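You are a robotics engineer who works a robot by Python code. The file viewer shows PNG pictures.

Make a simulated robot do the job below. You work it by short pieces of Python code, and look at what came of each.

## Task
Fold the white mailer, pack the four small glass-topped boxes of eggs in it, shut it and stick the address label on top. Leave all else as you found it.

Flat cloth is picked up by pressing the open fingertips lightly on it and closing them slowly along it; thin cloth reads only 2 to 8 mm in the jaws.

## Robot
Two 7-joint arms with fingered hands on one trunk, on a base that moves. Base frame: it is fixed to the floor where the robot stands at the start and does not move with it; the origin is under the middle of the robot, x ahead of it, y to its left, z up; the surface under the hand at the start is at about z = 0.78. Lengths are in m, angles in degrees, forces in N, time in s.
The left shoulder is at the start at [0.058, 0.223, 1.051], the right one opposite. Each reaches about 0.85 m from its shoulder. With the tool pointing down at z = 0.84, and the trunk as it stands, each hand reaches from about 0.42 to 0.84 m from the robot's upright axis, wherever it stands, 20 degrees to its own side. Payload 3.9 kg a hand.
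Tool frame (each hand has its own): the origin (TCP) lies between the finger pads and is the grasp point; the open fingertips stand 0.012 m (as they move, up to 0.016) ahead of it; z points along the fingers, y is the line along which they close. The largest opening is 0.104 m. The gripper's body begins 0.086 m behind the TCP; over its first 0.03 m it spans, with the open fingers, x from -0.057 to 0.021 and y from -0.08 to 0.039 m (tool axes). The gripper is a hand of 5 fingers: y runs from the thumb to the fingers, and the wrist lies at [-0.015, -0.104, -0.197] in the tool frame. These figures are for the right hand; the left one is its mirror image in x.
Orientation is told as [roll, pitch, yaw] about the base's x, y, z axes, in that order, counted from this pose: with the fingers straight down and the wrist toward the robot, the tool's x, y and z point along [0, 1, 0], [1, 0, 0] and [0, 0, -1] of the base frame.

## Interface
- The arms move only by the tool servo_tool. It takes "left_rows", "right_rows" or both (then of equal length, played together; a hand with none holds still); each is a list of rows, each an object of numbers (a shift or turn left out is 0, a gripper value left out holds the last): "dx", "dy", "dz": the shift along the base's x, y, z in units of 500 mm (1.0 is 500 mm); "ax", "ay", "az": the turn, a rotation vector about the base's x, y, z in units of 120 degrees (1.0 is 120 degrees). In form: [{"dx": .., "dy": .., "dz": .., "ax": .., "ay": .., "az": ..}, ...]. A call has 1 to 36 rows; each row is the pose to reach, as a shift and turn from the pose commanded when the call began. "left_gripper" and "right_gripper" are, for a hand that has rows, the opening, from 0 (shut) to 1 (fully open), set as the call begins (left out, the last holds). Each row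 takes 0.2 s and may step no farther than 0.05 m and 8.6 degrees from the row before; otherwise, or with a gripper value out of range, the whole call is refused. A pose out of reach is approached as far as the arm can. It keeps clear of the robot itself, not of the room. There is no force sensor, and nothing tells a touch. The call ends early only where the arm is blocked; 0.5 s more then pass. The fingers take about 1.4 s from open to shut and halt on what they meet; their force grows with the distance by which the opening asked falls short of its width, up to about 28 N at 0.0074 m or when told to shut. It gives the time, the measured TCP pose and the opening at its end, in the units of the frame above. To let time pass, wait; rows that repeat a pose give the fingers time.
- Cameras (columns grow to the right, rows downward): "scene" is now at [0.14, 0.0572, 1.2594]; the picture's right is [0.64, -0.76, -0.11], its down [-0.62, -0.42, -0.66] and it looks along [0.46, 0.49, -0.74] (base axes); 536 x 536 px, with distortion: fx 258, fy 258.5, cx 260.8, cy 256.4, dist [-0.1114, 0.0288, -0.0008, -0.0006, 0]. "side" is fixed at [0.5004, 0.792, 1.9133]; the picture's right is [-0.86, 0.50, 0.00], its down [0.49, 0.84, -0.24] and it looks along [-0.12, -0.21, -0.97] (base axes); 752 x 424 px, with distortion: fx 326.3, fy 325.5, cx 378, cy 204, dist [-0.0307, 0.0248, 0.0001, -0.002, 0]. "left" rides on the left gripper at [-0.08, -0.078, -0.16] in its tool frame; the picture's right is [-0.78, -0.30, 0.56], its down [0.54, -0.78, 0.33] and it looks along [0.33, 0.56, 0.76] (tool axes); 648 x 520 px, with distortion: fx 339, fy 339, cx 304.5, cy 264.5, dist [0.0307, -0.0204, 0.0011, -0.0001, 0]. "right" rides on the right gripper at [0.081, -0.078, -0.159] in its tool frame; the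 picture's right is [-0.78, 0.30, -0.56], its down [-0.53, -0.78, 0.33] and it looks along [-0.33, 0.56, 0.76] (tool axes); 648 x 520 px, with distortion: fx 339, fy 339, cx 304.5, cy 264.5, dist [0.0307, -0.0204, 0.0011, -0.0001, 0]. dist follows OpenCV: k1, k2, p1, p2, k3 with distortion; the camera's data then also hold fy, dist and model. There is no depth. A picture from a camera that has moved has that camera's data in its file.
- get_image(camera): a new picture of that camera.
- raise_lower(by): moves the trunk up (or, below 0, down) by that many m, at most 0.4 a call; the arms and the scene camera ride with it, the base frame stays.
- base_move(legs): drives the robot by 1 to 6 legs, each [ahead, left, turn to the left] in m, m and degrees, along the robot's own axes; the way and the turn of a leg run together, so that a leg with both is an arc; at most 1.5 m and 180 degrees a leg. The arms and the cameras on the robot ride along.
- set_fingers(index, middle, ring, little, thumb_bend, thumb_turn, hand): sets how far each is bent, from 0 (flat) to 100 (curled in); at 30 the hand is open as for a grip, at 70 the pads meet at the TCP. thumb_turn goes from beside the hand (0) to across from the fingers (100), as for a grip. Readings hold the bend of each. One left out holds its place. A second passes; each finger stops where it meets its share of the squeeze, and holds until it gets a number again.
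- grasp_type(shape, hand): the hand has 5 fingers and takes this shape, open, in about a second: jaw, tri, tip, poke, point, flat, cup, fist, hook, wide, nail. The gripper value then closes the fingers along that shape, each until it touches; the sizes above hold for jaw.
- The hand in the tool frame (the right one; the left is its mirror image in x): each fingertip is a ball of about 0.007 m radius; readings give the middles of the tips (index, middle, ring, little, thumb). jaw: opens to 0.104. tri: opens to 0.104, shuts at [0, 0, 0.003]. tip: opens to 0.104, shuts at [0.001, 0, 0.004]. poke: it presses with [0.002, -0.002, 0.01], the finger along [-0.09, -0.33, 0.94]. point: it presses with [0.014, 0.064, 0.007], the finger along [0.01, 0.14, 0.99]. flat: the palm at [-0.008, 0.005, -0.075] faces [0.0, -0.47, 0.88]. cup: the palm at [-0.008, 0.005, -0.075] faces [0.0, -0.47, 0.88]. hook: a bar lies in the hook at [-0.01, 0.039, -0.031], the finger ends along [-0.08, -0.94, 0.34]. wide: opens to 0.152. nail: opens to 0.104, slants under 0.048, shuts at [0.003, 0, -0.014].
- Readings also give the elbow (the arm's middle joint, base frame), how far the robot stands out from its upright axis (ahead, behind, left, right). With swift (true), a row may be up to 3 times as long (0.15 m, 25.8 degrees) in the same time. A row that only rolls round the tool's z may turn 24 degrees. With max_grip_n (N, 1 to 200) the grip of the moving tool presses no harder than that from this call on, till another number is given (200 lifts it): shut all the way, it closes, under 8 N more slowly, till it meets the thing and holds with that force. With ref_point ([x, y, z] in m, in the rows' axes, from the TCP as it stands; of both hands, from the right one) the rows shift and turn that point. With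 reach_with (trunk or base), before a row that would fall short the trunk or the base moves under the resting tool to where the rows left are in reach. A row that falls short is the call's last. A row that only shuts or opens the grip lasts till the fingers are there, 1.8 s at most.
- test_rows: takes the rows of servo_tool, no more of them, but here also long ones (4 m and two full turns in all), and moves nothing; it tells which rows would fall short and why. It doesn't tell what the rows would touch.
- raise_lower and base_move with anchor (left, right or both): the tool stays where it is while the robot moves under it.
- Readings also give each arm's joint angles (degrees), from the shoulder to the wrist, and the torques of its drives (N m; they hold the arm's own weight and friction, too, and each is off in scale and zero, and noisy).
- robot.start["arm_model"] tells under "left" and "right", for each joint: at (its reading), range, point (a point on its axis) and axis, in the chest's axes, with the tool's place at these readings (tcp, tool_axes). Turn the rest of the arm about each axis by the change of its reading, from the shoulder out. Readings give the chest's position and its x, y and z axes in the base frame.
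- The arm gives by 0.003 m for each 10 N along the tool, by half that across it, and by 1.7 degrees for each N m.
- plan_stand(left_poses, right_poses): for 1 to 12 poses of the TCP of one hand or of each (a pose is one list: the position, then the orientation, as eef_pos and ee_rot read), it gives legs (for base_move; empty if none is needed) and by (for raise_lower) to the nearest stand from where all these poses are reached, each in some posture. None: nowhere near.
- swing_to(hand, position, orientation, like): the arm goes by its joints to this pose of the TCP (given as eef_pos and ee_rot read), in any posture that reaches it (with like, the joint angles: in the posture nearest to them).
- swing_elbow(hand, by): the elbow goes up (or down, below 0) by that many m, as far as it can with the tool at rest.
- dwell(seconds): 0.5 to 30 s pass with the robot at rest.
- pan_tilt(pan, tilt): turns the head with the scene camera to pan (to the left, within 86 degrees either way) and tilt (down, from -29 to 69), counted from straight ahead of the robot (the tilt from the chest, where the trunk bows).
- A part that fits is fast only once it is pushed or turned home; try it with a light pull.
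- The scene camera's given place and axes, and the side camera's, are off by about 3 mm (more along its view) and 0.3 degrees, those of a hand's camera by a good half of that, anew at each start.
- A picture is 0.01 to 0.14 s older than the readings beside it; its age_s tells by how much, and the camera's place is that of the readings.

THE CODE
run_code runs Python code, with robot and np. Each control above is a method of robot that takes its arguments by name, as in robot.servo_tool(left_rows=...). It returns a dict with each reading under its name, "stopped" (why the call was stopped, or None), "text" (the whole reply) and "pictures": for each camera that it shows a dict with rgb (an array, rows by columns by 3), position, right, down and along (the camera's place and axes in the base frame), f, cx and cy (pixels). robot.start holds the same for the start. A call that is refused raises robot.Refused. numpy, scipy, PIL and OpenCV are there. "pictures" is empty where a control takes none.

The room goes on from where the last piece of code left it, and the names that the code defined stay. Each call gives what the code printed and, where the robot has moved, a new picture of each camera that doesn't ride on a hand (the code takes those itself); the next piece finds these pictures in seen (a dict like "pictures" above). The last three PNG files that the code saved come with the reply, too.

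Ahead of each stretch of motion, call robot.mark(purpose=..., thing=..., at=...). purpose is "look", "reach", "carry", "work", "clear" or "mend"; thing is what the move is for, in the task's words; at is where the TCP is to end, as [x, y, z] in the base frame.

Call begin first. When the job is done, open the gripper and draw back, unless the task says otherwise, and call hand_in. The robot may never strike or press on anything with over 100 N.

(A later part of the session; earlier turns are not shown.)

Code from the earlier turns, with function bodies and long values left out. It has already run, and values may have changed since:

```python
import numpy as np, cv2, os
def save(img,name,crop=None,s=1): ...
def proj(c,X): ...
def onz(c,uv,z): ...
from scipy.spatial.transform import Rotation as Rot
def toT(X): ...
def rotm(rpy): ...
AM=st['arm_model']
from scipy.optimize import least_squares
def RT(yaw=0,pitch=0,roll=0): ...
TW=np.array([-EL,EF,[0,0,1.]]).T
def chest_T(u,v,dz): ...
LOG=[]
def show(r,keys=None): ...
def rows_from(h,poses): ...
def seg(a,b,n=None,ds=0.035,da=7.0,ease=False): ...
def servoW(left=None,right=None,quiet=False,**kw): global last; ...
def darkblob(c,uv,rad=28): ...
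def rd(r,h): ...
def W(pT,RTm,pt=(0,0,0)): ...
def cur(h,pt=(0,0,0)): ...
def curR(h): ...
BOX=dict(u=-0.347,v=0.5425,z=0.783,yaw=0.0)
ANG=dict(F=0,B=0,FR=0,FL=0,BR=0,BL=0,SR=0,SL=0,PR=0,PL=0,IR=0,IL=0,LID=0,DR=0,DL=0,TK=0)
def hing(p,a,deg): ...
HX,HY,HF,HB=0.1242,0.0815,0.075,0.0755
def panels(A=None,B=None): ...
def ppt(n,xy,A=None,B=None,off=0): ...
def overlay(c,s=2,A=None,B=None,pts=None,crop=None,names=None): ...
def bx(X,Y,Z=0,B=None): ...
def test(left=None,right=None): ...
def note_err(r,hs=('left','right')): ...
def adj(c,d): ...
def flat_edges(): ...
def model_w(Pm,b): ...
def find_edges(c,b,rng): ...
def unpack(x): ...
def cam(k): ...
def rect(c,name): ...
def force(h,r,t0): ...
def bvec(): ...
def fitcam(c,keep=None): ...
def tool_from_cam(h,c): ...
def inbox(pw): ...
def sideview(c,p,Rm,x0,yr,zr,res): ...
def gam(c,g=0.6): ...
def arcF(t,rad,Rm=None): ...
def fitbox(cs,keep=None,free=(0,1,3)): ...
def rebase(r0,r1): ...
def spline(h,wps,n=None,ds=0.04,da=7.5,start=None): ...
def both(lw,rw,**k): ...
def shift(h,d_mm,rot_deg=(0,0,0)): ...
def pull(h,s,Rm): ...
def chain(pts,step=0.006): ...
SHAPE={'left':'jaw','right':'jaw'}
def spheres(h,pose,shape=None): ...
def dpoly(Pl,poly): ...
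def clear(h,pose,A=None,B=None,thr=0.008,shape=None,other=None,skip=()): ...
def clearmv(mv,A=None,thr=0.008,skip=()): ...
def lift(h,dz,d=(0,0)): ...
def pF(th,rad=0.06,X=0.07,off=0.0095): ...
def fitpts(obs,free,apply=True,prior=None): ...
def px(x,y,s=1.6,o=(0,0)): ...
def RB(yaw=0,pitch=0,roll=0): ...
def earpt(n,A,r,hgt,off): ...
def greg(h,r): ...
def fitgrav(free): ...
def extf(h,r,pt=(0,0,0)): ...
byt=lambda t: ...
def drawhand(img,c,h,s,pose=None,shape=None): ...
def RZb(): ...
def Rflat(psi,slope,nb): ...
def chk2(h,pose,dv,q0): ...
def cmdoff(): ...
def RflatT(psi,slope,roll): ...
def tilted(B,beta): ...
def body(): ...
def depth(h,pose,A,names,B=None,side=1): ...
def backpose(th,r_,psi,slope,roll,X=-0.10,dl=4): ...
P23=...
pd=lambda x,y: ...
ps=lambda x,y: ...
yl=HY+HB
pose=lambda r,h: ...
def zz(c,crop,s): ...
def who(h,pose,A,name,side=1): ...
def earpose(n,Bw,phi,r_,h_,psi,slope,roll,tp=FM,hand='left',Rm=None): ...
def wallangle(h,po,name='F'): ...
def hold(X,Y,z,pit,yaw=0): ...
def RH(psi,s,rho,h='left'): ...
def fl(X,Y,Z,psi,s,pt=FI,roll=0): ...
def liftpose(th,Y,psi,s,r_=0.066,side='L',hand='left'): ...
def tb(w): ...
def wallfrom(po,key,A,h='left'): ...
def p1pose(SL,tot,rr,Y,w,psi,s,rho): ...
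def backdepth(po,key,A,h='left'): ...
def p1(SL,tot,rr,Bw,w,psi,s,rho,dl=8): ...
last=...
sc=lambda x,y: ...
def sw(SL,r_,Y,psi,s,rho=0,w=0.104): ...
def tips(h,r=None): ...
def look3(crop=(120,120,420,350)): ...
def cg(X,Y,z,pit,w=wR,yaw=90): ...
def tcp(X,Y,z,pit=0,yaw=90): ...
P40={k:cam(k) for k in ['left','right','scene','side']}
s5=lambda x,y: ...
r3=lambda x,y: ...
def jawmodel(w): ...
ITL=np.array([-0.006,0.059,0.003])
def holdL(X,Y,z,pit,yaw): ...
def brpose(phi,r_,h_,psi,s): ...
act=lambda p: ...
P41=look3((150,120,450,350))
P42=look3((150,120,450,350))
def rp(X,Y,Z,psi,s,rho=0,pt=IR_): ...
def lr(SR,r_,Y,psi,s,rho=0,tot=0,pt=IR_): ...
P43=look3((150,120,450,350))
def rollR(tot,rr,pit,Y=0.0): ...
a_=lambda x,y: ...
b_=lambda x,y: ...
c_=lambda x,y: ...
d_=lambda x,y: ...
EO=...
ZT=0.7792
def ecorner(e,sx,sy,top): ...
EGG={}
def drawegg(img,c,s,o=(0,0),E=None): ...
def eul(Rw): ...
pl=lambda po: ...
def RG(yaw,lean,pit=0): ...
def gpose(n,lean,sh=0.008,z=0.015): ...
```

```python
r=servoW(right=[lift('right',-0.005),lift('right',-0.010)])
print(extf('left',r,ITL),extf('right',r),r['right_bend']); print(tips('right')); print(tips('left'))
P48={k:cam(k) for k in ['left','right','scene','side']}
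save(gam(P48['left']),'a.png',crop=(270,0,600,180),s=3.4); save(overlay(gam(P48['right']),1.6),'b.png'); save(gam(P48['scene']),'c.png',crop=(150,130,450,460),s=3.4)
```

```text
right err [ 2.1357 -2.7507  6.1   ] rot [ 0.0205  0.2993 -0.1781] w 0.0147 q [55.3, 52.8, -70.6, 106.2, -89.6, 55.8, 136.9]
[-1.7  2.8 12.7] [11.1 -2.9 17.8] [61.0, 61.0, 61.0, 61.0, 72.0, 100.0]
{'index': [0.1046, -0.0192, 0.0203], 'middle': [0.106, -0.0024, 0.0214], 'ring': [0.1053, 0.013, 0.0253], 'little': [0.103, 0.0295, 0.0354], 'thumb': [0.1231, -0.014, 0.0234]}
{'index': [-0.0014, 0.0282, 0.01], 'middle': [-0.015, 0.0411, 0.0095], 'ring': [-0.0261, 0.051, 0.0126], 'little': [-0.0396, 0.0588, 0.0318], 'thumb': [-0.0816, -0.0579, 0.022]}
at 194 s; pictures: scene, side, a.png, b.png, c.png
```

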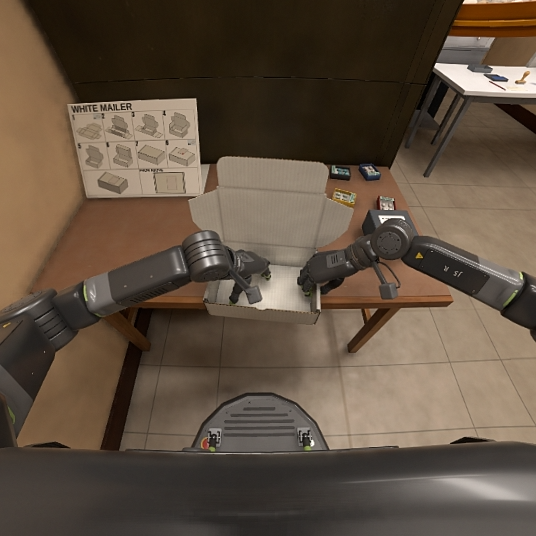

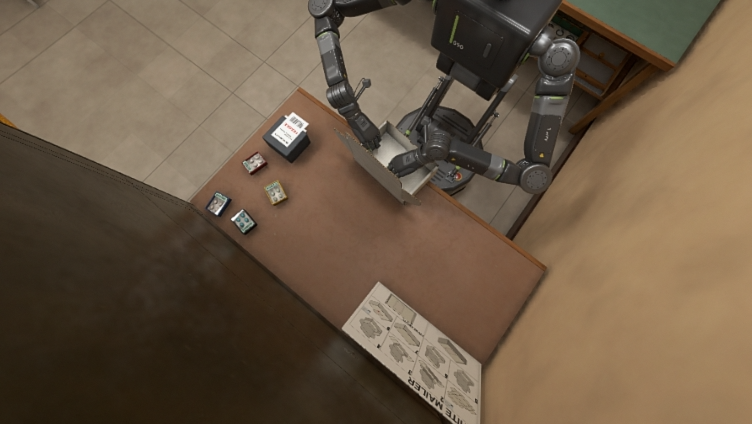

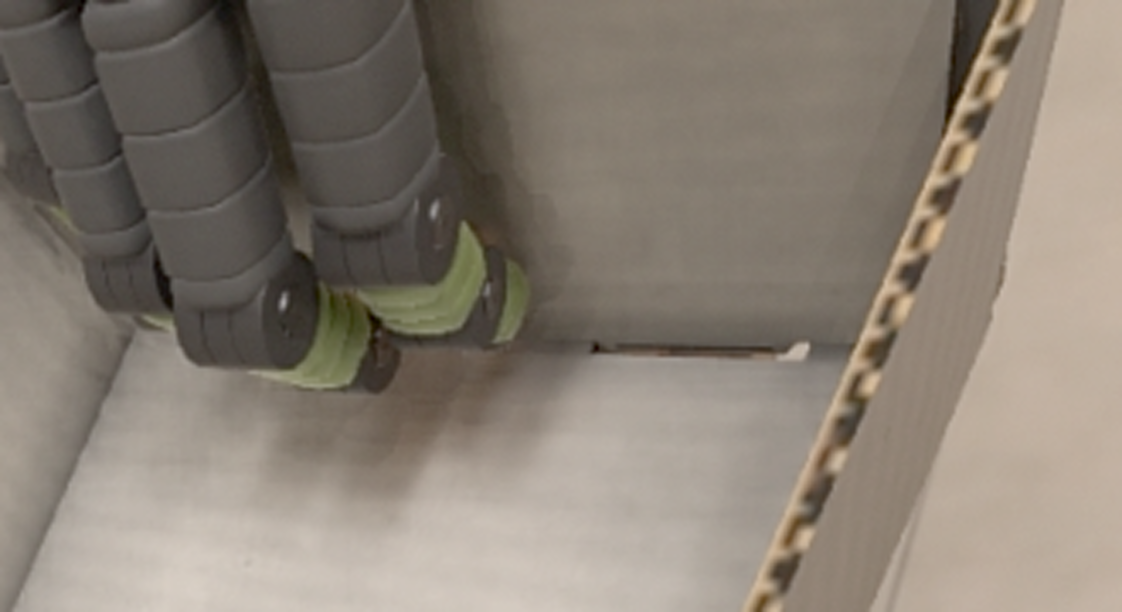

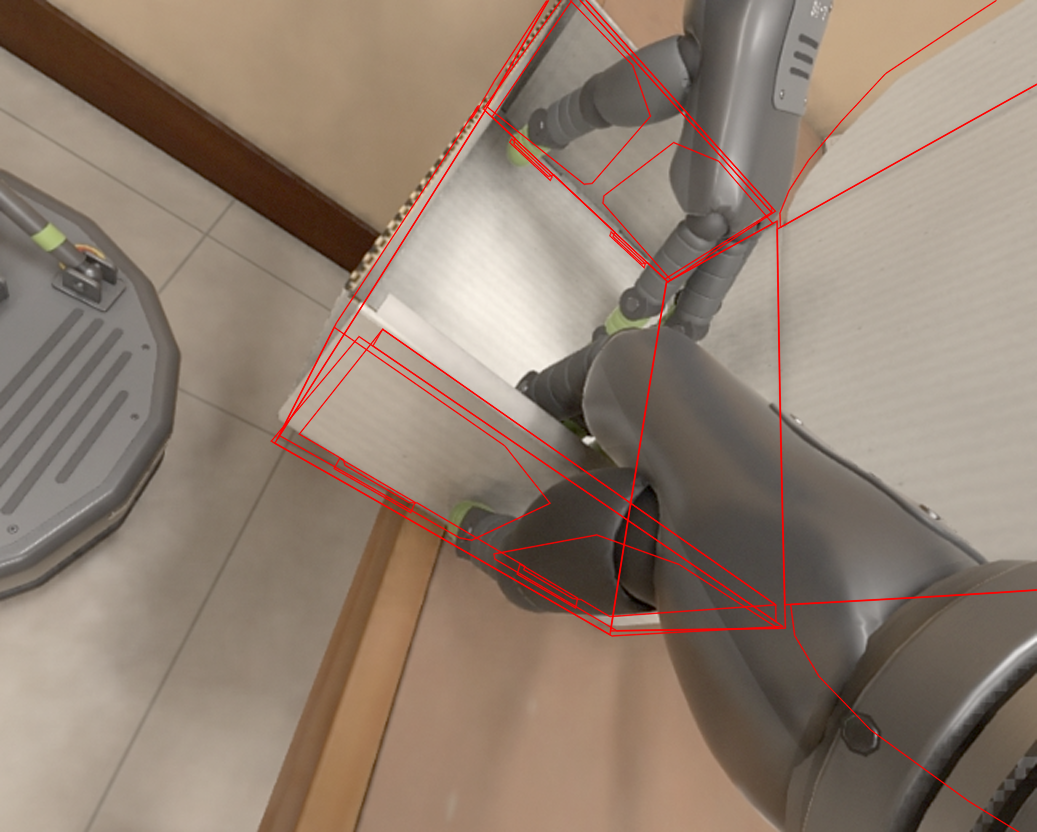

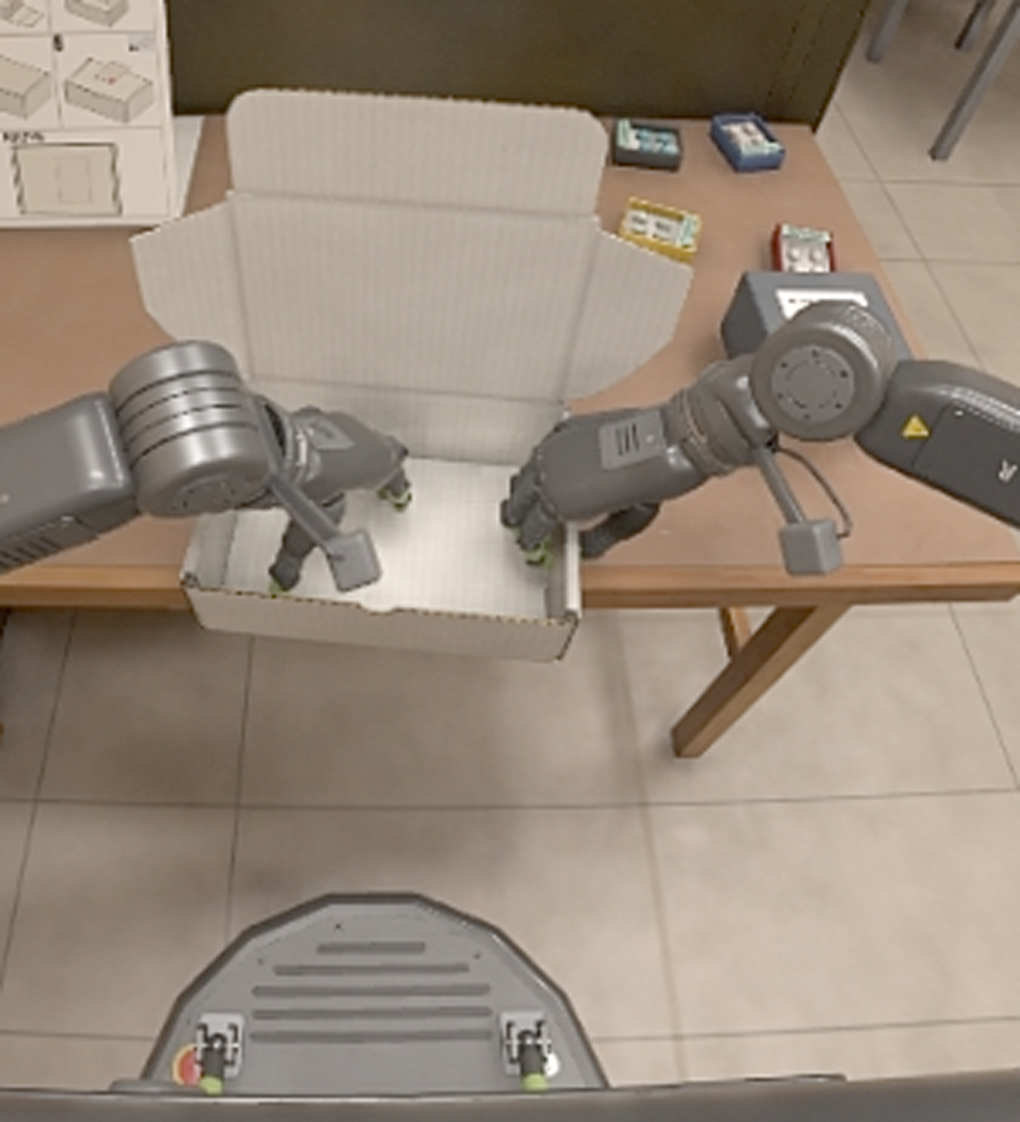

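```python
cs=P48['scene']; cr=P48['right']; s34=lambda x,y:px(x,y,3.4,(150,130))
rb=last['robot x, y, heading']; ax=toT(np.array([rb[0],rb[1],0]))[:2]; print(ax)
for z in [0.15,0.2,0.25,0.3]:
    A1=np.array([toT(onz(cs,s34(*p),z))[:2]-ax for p in [(142,1085),(178,1000),(240,935),(335,893),(420,893),(505,935),(570,1005),(608,1085)]])
    A2=np.array([toT(onz(cr,px(*p),z))[:2]-ax for p in [(5,170),(95,220),(158,290),(180,355),(172,450),(128,520),(50,578)]])
    print(z,'scene r',np.round(np.linalg.norm(A1,axis=1),3),'bearing',np.round(np.degrees(np.arctan2(A1[:,0],A1[:,1]))));print('    hand r',np.round(np.linalg.norm(A2,axis=1),3),np.round(np.degrees(np.arctan2(A2[:,0],A2[:,1]))))
print('foot',[np.round(toT(onz(cs,s34(*p),0)),3) for p in [(675,757),(699,757)]])
print([ (r['t'],r['stands out']) for r in LOG[::6]])
```

```text
[-0.3408 -0.0312]
0.15 scene r [0.276 0.279 0.278 0.276 0.276 0.272 0.271 0.273] bearing [-78. -59. -38. -11.  11.  35.  58.  78.]
    hand r [0.331 0.321 0.303 0.285 0.276 0.275 0.271] [-106.  -86.  -63.  -43.  -13.    9.   29.]
0.2 scene r [0.265 0.27  0.269 0.268 0.268 0.263 0.262 0.262] bearing [-78. -58. -37. -11.  11.  35.  58.  77.]
    hand r [0.293 0.291 0.282 0.274 0.276 0.279 0.277] [-103.  -82.  -58.  -38.   -9.   11.   30.]
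0.25 scene r [0.255 0.26  0.261 0.26  0.261 0.255 0.252 0.252] bearing [-77. -57. -37. -11.  11.  34.  57.  76.]
    hand r [0.257 0.262 0.264 0.265 0.276 0.284 0.284] [-100.  -77.  -53.  -33.   -6.   13.   30.]
0.3 scene r [0.244 0.251 0.252 0.253 0.253 0.247 0.243 0.241] bearing [-76. -57. -36. -11.  10.  34.  56.  75.]
    hand r [0.221 0.235 0.248 0.258 0.278 0.289 0.29 ] [-95. -71. -47. -27.  -2.  15.  30.]
foot [array([0.118, 0.454, 0.   ]), array([0.156, 0.453, 0.   ])]
[(1.8, [0.569, 0.382, 0.617, 0.303]), (18.4, [0.581, 0.381, 0.386, 0.479]), (30.8, [0.613, 0.381, 0.492, 0.534]), (54.9, [0.62, 0.381, 0.365, 0.409]), (78.4, [0.665, 0.381, 0.47, 0.404]), (98.8, [0.591, 0.381, 0.471, 0.402]), (125.2, [0.575, 0.382, 0.486, 0.401]), (147.6, [0.563, 0.381, 0.489, 0.282]), (173.4, [0.489, 0.382, 0.442, 0.555])]
at 194 s; pictures: none, as the robot has not moved
```

```python
obs=[(cs,s34(183,582),'F',(-0.1225,-HY-HF)),(cs,s34(576,624),'F',(0.1225,-HY-HF)),(cs,s34(558,660),'base',(0.1242,-HY,-0.002)),(cs,s34(203,629),'base',(-0.1242,-HY,-0.002)),(cs,s34(228,192),'LID',(-0.1142,yl+0.16)),(cs,s34(599,217),'LID',(0.1142,yl+0.16)),(cs,s34(131,240),'DL',(-0.18,yl+0.13)),(cs,s34(694,267),'DR',(0.18,yl+0.13)),(cr,px(347,292),'F',(0.1225,-HY-HF)),(cr,px(279,420),'base',(0.1242,-HY,-0.002))]
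fitpts(obs,['u','v','yaw','F','B','LID'])
SHAPE['right']=jawmodel(0.008)
Bt=dict(BOX,u=-0.36,v=0.502,yaw=25.0)
def carry(po,B0,B1):
    Rz=Rot.from_euler('z',B1['yaw']-B0['yaw'],degrees=True).as_matrix()
    return (TW@(Rz@(TW.T@po[0]-np.array([B0['u'],B0['v'],0]))+np.array([B1['u'],B1['v'],0])),TW@Rz@TW.T@po[1])
g0=lift('right',0.0085)
Bs=[{**BOX,**{k:BOX[k]+(Bt[k]-BOX[k])*t for k in('u','v','yaw')}} for t in [0.08,0.24,0.43,0.62,0.8,0.93,1]]
rw=[lift('right',0.006),g0,g0,g0]+[carry(g0,BOX,B) for B in Bs]
park=W([-0.66,0.29,1.0],RT(-35,15,-15))
l1=lift('left',0.045);l2=lift('left',0.09,(0,-0.005)); l3=lift('left',0.125,(-0.03,-0.02))
lw=[lift('left',0.012),l1,l2]+spline('left',[l3,park],start=l2,ds=0.045)
print(len(lw),len(rw))
for i,a in enumerate(lw): 
    B=BOX if i<4 else Bs[min(i-4,6)]
    print(i,clear('left',a,B=B,thr=0.012),end='; ')
t=robot.test_rows(left_rows=rows_from('left',lw+[lw[-1]]*(len(rw)-len(lw))),right_rows=rows_from('right',rw+[rw[-1]]*(len(lw)-len(rw)))); print(t['text'][:400])
print([np.round(bx(X,Y,0,Bt)[:2],3) for X,Y in [(-0.126,-0.084),(0.126,-0.084),(0.18,0.1),(-0.18,0.1)]])
```

```text
{'u': -0.3344, 'v': 0.3873, 'yaw': -5.3548, 'F': 86.1085, 'B': 89.1912, 'LID': -6.0329} res [ 1.5  1.2  0.2 -0.6  0.   0.3  1.  -0.4  0.2 -0.1  0.2  0.1 -0.3 -0.   0.1 -0.1  0.2 -0.2  0.2 -0.4]
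11 11
0 {'thumb-F': 12, 'index-base': 5, 'index-table': 8, 'middle-base': 5, 'middle-table': 7, 'ring-base': 8, 'ring-table': 11}; 1 {}; 2 {}; 3 {}; 4 {}; 5 {}; 6 {}; 7 {}; 8 {}; 9 {}; 10 {}; every row is in reach
left fingertips at the last pose, as now bent (base frame): [[0.082, 0.701, 1.014], [0.087, 0.716, 1.008], [0.092, 0.732, 1.008], [0.089, 0.754, 1.021], [-0.028, 0.734, 0.983]]
right fingertips at the last pose, as now bent (base frame): [[0.403, 0.435, 0.803], [0.413, 0.447, 0.804], [0.424, 0.459, 0.807], [0.434, 0.472, 0.818], [0.419, 0.426, 0.805]]
[array([-0.439,  0.373]), array([-0.21 ,  0.479]), array([-0.239,  0.669]), array([-0.565,  0.517])]
at 197 s; pictures: scene, side
```

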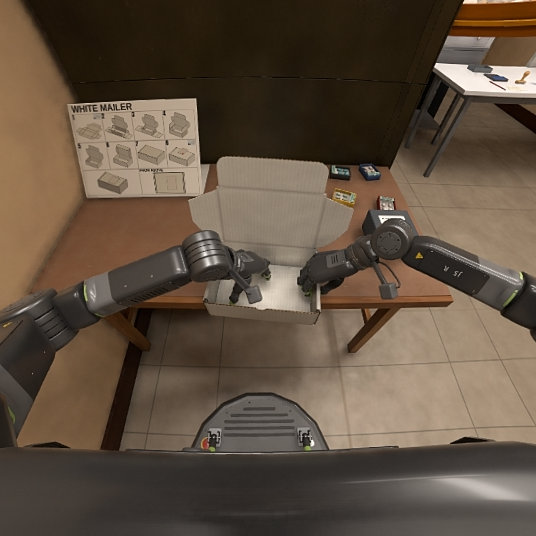

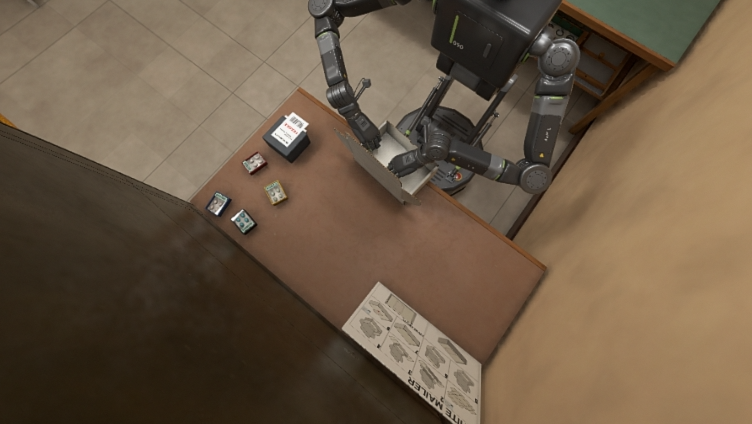

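```python
robot.mark(purpose='carry',thing='white mailer: slide it fully onto the table',at=[float(x) for x in rw[-1][0]])
r=servoW(left=lw,right=rw)
print(extf('right',r),r['right_bend'],toT(np.array(r['right_elbow'])),toT(np.array(r['left_elbow'])))
BOX.update(Bt); ANG.update(B=87,LID=-2)
P49=look3((130,100,430,330))
```

```text
left err [ 1.5249 -0.7898  1.    ] rot [ 0.0264 -0.1365 -0.126 ] w 0.0949 q [53.9, 109.1, -60.2, 127.9, 138.8, -34.8, -38.5]
right err [-4.3752 -2.6386  0.2   ] rot [-0.2224  0.4478 -0.2329] w 0.0155 q [79.1, 0.1, -102.5, 4.5, -44.0, 90.6, 64.3]
[ 0.  -0.7 -2.2] [59.0, 60.0, 61.0, 61.0, 72.0, 100.0] [-0.1473  0.312   1.0794] [-0.8824 -0.0775  1.2237]
at 202 s; pictures: scene, side, a.png, b.png, c.png
```

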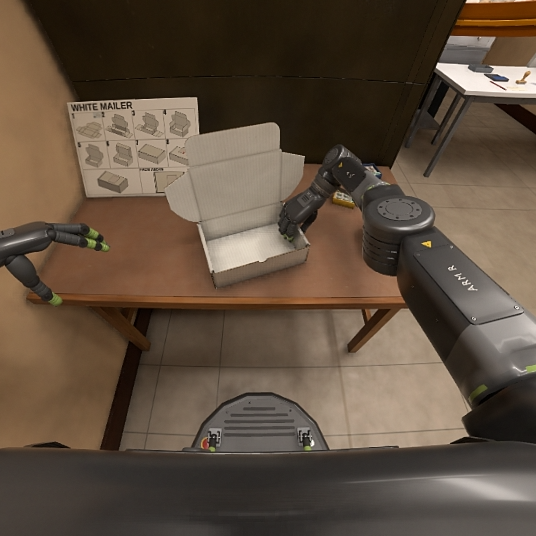

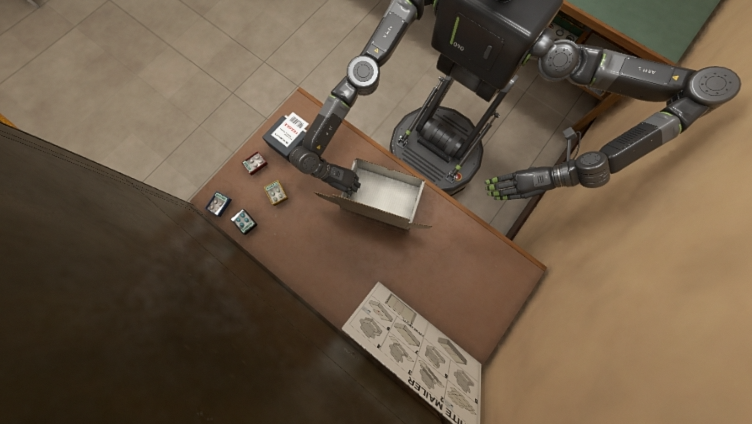

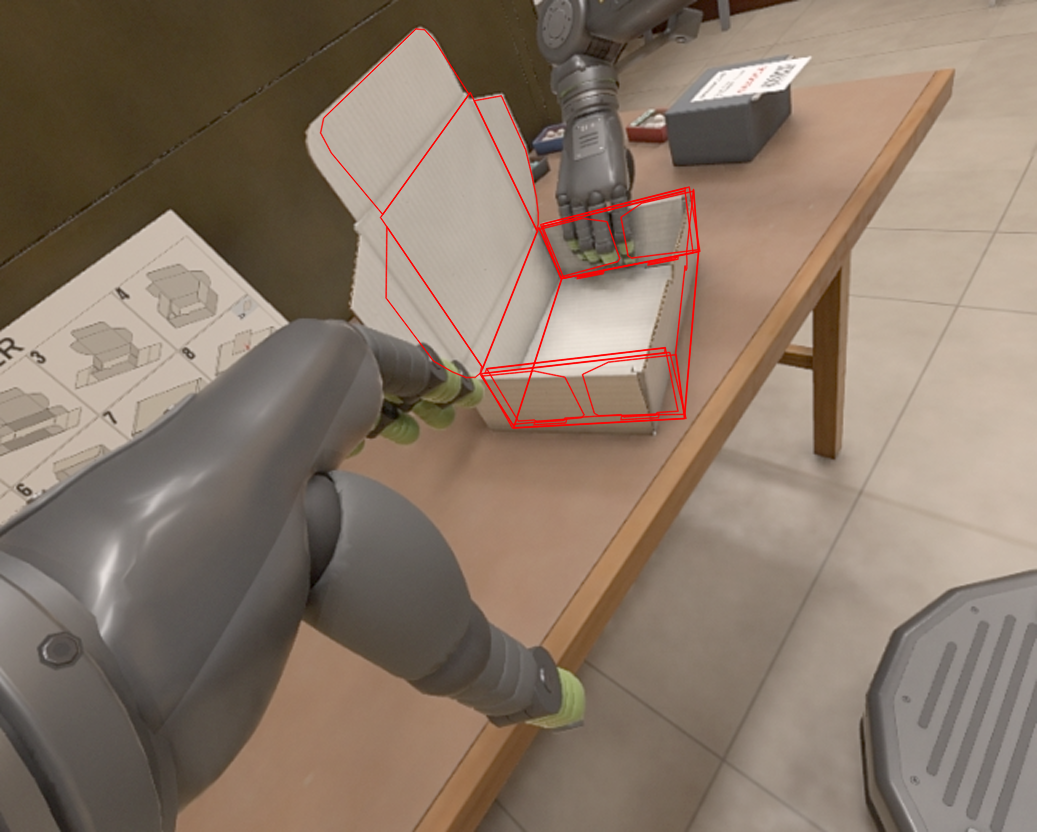

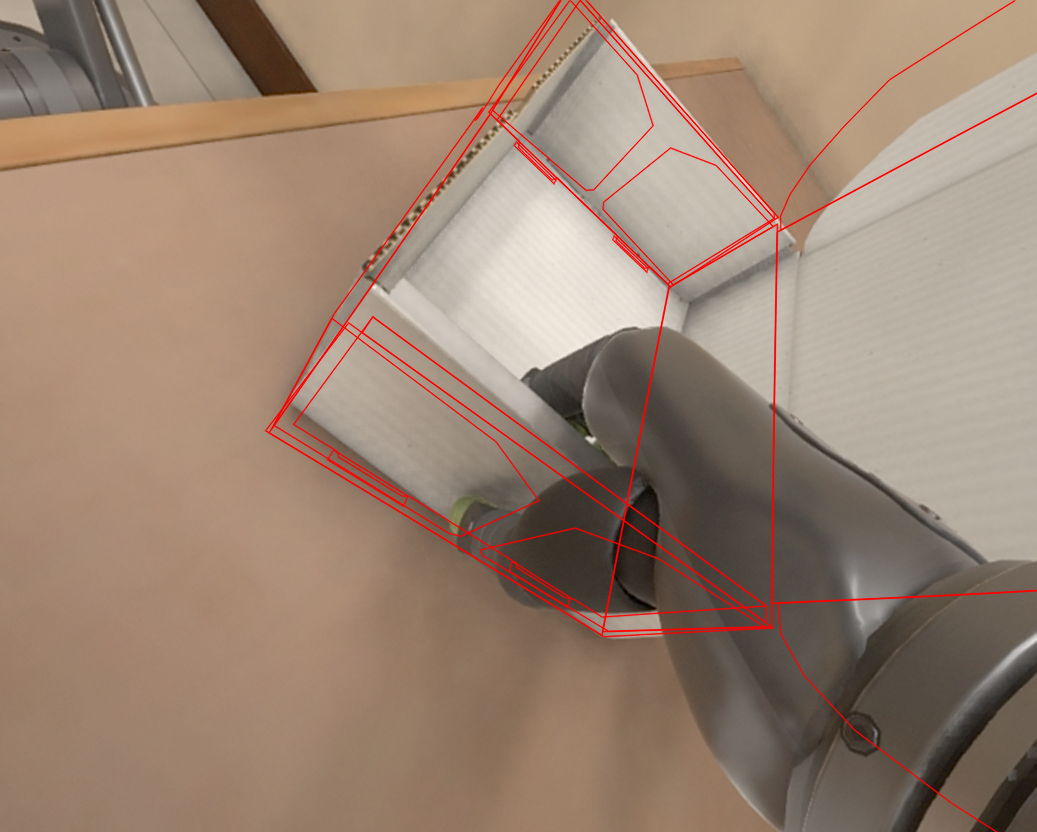

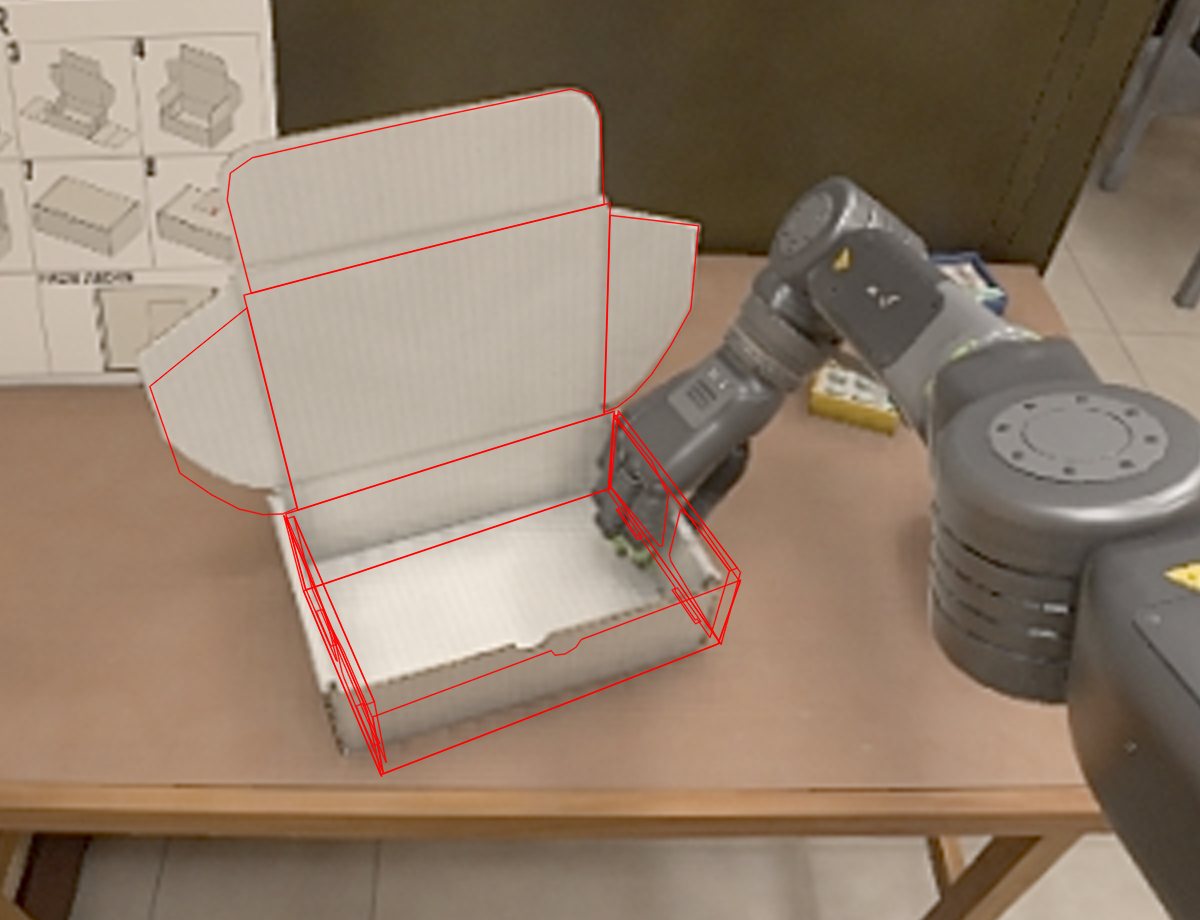

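```python
cs=P49['scene']; s4=lambda x,y:px(x,y,4,(130,100)); cl=P49['left']; cr=P49['right']
obs=[(cs,s4(329,695),'F',(-0.1225,-HY-HF)),(cs,s4(722,582),'F',(0.1225,-HY-HF)),(cs,s4(345,753),'base',(-0.1242,-HY,-0.002)),(cs,s4(236,268),'LID',(-0.1142,yl+0.16)),(cs,s4(607,199),'LID',(0.1142,yl+0.16)),(cs,s4(140,358),'DL',(-0.18,yl+0.13)),(cs,s4(702,226),'DR',(0.18,yl+0.13)),(cl,px(654,433),'base',(-0.1242,-HY,-0.002)),(cl,px(487,428),'base',(-0.1242,HY,-0.002)),(cr,px(367,272),'F',(0.1225,-HY-HF)),(cr,px(797,250),'B',(-0.1225,yl))]
fitpts(obs,['u','v','yaw','F','B','LID'])
wE=0.092
tgt=np.array([-0.07,0.125]); hd=30.0; hd0=last['robot x, y, heading'][2]-21.6
R2=lambda a:np.array([[np.cos(np.radians(a)),-np.sin(np.radians(a))],[np.sin(np.radians(a)),np.cos(np.radians(a))]])
rel_=R2(-hd)@(np.array([-0.066,0.715])-tgt); pre=ax+R2(hd0)@rel_
prep=W([pre[0],pre[1],0.955],RG(68-hd+hd0,5))
o1=lift('right',-0.001); u1=lift('right',0.035,(0.002,-0.002)); u2=lift('right',0.10,(0.006,-0.012))
mid=W([-0.17,0.50,0.93],RG(92,3))
rw=[o1,o1,lift('right',0.012),u1]+spline('right',[u2,mid,prep],start=u1,da=8)
SHAPE['right']=jawmodel(wE)
for i,b in enumerate(rw): print(i,clear('right',act(b),thr=0.012),end='; ')
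t=robot.test_rows(right_rows=rows_from('right',rw)); print(t['text'][:100])
D=R2(-hd0)@(tgt-ax); D=np.array([D[1],-D[0]]); th=np.radians(hd-hd0); al=R2(-np.degrees(th)/2)@D/(np.sin(th/2)/(th/2)); leg=[float(al[0]),float(al[1]),float(hd-hd0)]; print(leg)
```

```text
{'u': -0.373, 'v': 0.5114, 'yaw': 19.5042, 'F': 85.3319, 'B': 90.3442, 'LID': -7.0585} res [ 0.9 -0.3 -1.3  1.4 -0.1 -0.5  0.1  0.5  0.4  0.2 -0.1 -1.2 -0.1  0.5 -1.7  0.9  3.   0.9 -0.3  0.5  1.2 -0.9]
0 {'index-PR': 10, 'index-IR': 10, 'middle-base': 12}; 1 {'index-PR': 10, 'index-IR': 10, 'middle-base': 12}; 2 {}; 3 {}; 4 {}; 5 {}; 6 {}; 7 {}; 8 {}; 9 {}; 10 {}; 11 {}; 12 {}; 13 {}; 14 {}; 15 {}; every row is in reach
right fingertips at the last pose, as now bent (base frame): [[0.434, 0.246, 0
[0.07955387653496208, -0.3058911783940668, 29.200000000000003]
at 205 s; pictures: scene, side
```

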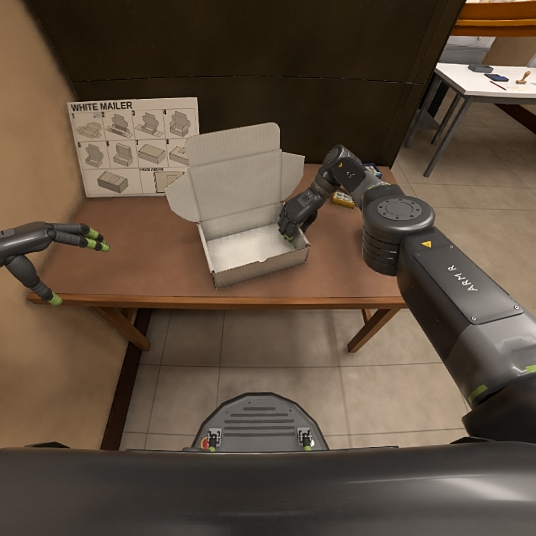

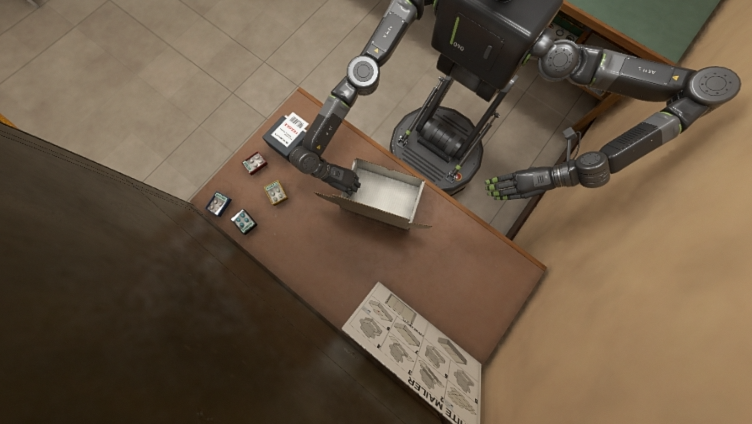

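```python
import inspect
print(BOX, ANG)
print(leg, wE, len(rw))
for p in rw[::3]+[rw[-1]]:
    print(np.round(toT(p[0]),4) if isinstance(p,(tuple,list)) else p)
print(EGG)
```

```text
{'u': np.float64(-0.3729587081181975), 'v': np.float64(0.5114095671658127), 'z': 0.7814, 'yaw': np.float64(19.504192798931516), 'rx': 0} {'F': np.float64(85.33190099359481), 'B': np.float64(90.34422670520095), 'FR': 88, 'FL': 90, 'BR': 88, 'BL': 90, 'SR': 90, 'SL': 90, 'PR': 90, 'PL': 90, 'IR': 90, 'IL': 90, 'LID': np.float64(-7.058494475385526), 'DR': 0, 'DL': np.float64(13.161641244211893), 'TK': np.float64(-8.12178215231979)}
[0.07955387653496208, -0.3058911783940668, 29.200000000000003] 0.092 16
[-0.2386  0.5498  0.8064]
[-0.2366  0.5478  0.8424]
[-0.2148  0.5243  0.9195]
[-0.1518  0.4932  0.9349]
[-0.099   0.4802  0.9475]
[-0.0495  0.4818  0.955 ]
[-0.0495  0.4818  0.955 ]
{'black': array([-0.0525,  0.8804, -8.8148,  0.0719,  0.0538,  0.0232]), 'blue': array([ 0.0651,  0.8915, 10.4664,  0.0538,  0.0729,  0.0233]), 'red': array([  0.0712,   0.6969, -12.5693,   0.0537,   0.0732,   0.0225]), 'yellow': array([ -0.0682,   0.7328, -22.0041,   0.0728,   0.0533,   0.0233])}
at 205 s; pictures: none, as the robot has not moved
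```

```python
Pn={k:cam(k) for k in ['left','right','scene','side']}
save(gam(Pn['scene']),'a.png',None,2); save(gam(Pn['side']),'b.png',(180,100,620,424),2.6); save(gam(Pn['right']),'c.png',None,1.5)
print(last['text'][:2500])
```

```text
t: 201.3
left_eef_pos: [0.0265, 0.7187, 1.001]
left_ee_rot: [-15.1, -15.1, -13.5]
left_grip_width: 0.0949
left_shape: jaw
left_bend: [31.0, 30.0, 30.0, 31.0, 35.0, 97.0]
left_fingertips: [[-0.0064, 0.059, 0.0027], [0.0109, 0.059, 0.0045], [0.0272, 0.0606, 0.0004], [0.0428, 0.0563, -0.0184], [0.0004, -0.0591, 0.0011]]
left_joint angles: [53.9, 109.1, -60.2, 127.9, 138.8, -34.8, -38.5]
left_joint torques: [2.67, 7.59, 6.04, -0.34, 0.55, 0.48, -0.04]
left_elbow: [-0.3969, 0.7919, 1.2237]
right_eef_pos: [0.4193, 0.4273, 0.8076]
right_ee_rot: [0.0, -0.5, 137.9]
right_grip_width: 0.0155
right_shape: jaw
right_bend: [59.0, 60.0, 61.0, 61.0, 72.0, 100.0]
right_fingertips: [[0.0044, 0.023, 0.0024], [-0.0113, 0.0225, 0.0021], [-0.0264, 0.02, -0.0016], [-0.0413, 0.0217, -0.0117], [0.0021, 0.0038, 0.0]]
right_joint angles: [79.1, 0.1, -102.5, 4.5, -44.0, 90.6, 64.3]
right_joint torques: [31.0, -0.62, 2.15, -0.35, 0.71, 0.24, 0.06]
right_elbow: [0.2359, 0.2518, 1.0794]
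left joints allow a turn about the tool's z of: [180.0, -40.0]
right joints allow a turn about the tool's z of: [0.0, 0.0]
trunk travel left (down, up): [-0.275, 0.116]
robot x, y, heading: [-0.1545, 0.3055, 22.4]
stands out: [0.685, 0.381, 0.608, 0.279]
chest position: [-0.1705, 0.3056, 1.1607]
chest axes: [[0.9232, 0.3808, -0.0513], [-0.3814, 0.9244, -0.0013], [0.0469, 0.0207, 0.9987]]
head pan, tilt: [-0.1, 50.0]
at 208 s; pictures: a.png, b.png, c.png
```

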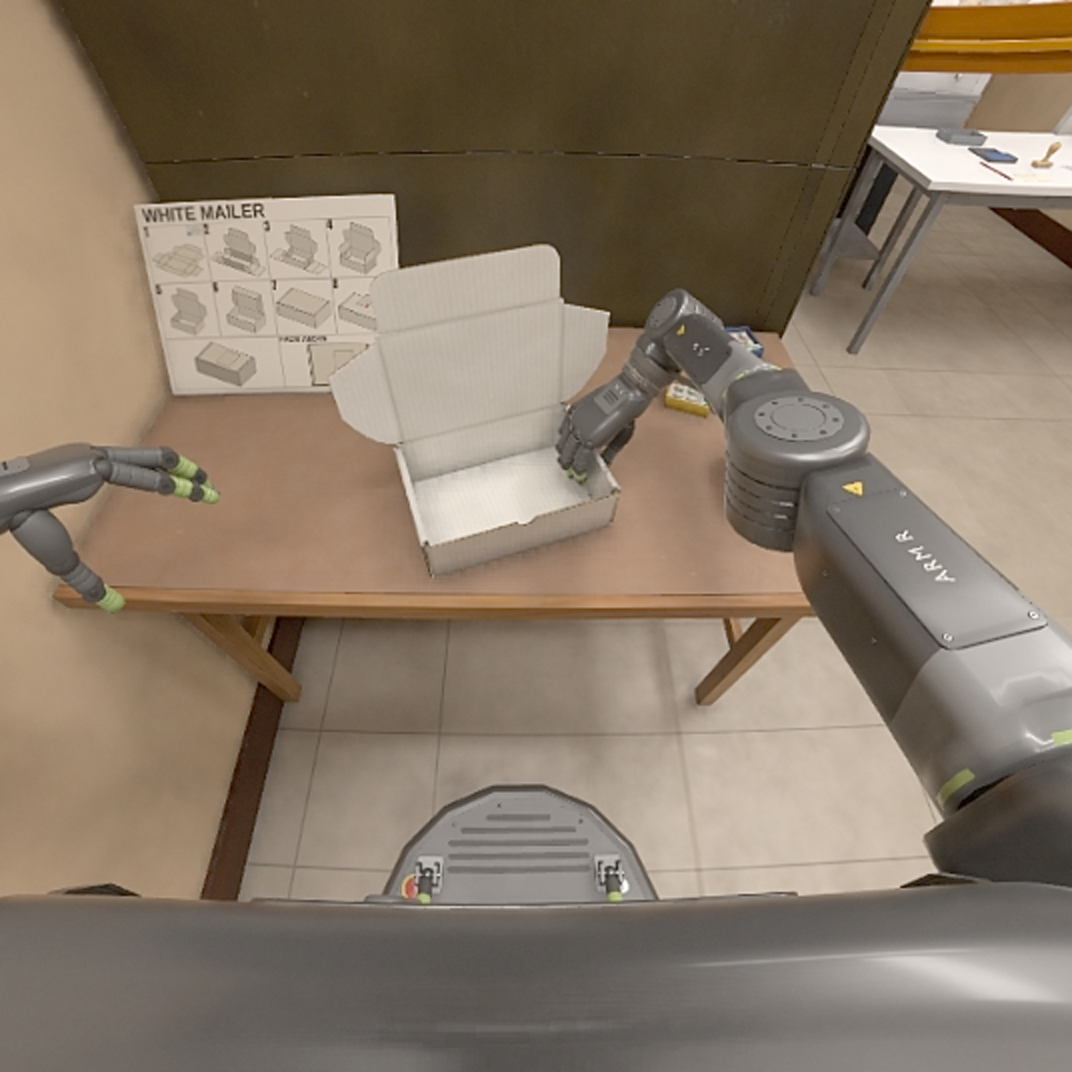

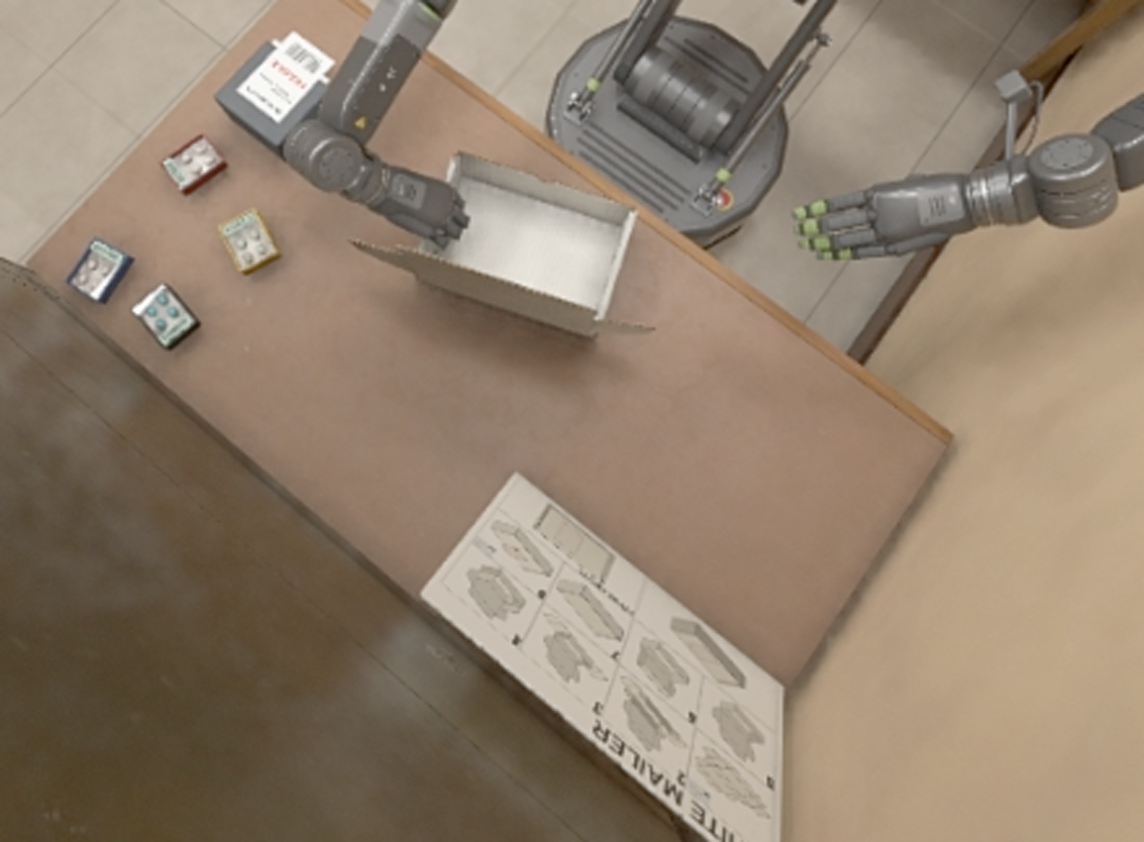

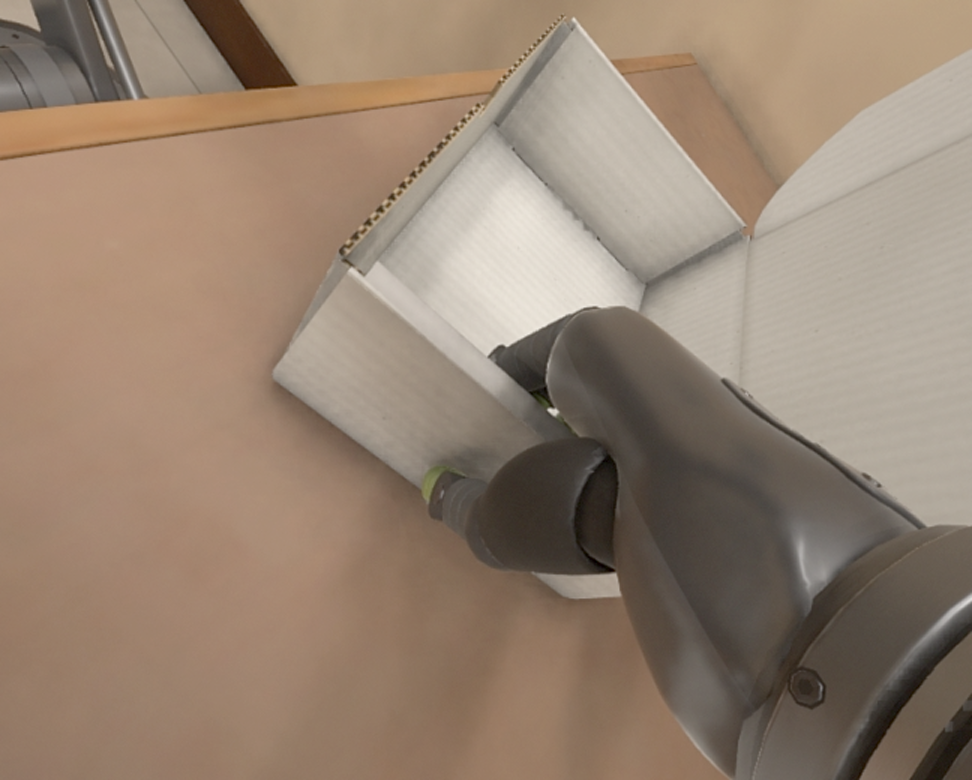

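```python
robot.mark(purpose='clear',thing='white mailer',at=[float(x) for x in rw[-1][0]])
r=servoW(right=rw,right_gripper=wE/0.104)
print(r['stopped'], toT(np.array(r['right_elbow'])))
P50={k:cam(k) for k in ['right','scene']}
save(gam(P50['scene']),'a.png',None,2); save(gam(P50['right']),'b.png',None,1.5)
```

```text
right err [-3.3066 -2.6575 -3.3   ] rot [-0.0625  0.0781 -0.3   ] w 0.092 q [133.9, 57.3, -146.9, 103.4, -73.6, 28.9, 172.9]
None [0.1444 0.15   1.2651]
at 213 s; pictures: scene, side, a.png, b.png
```

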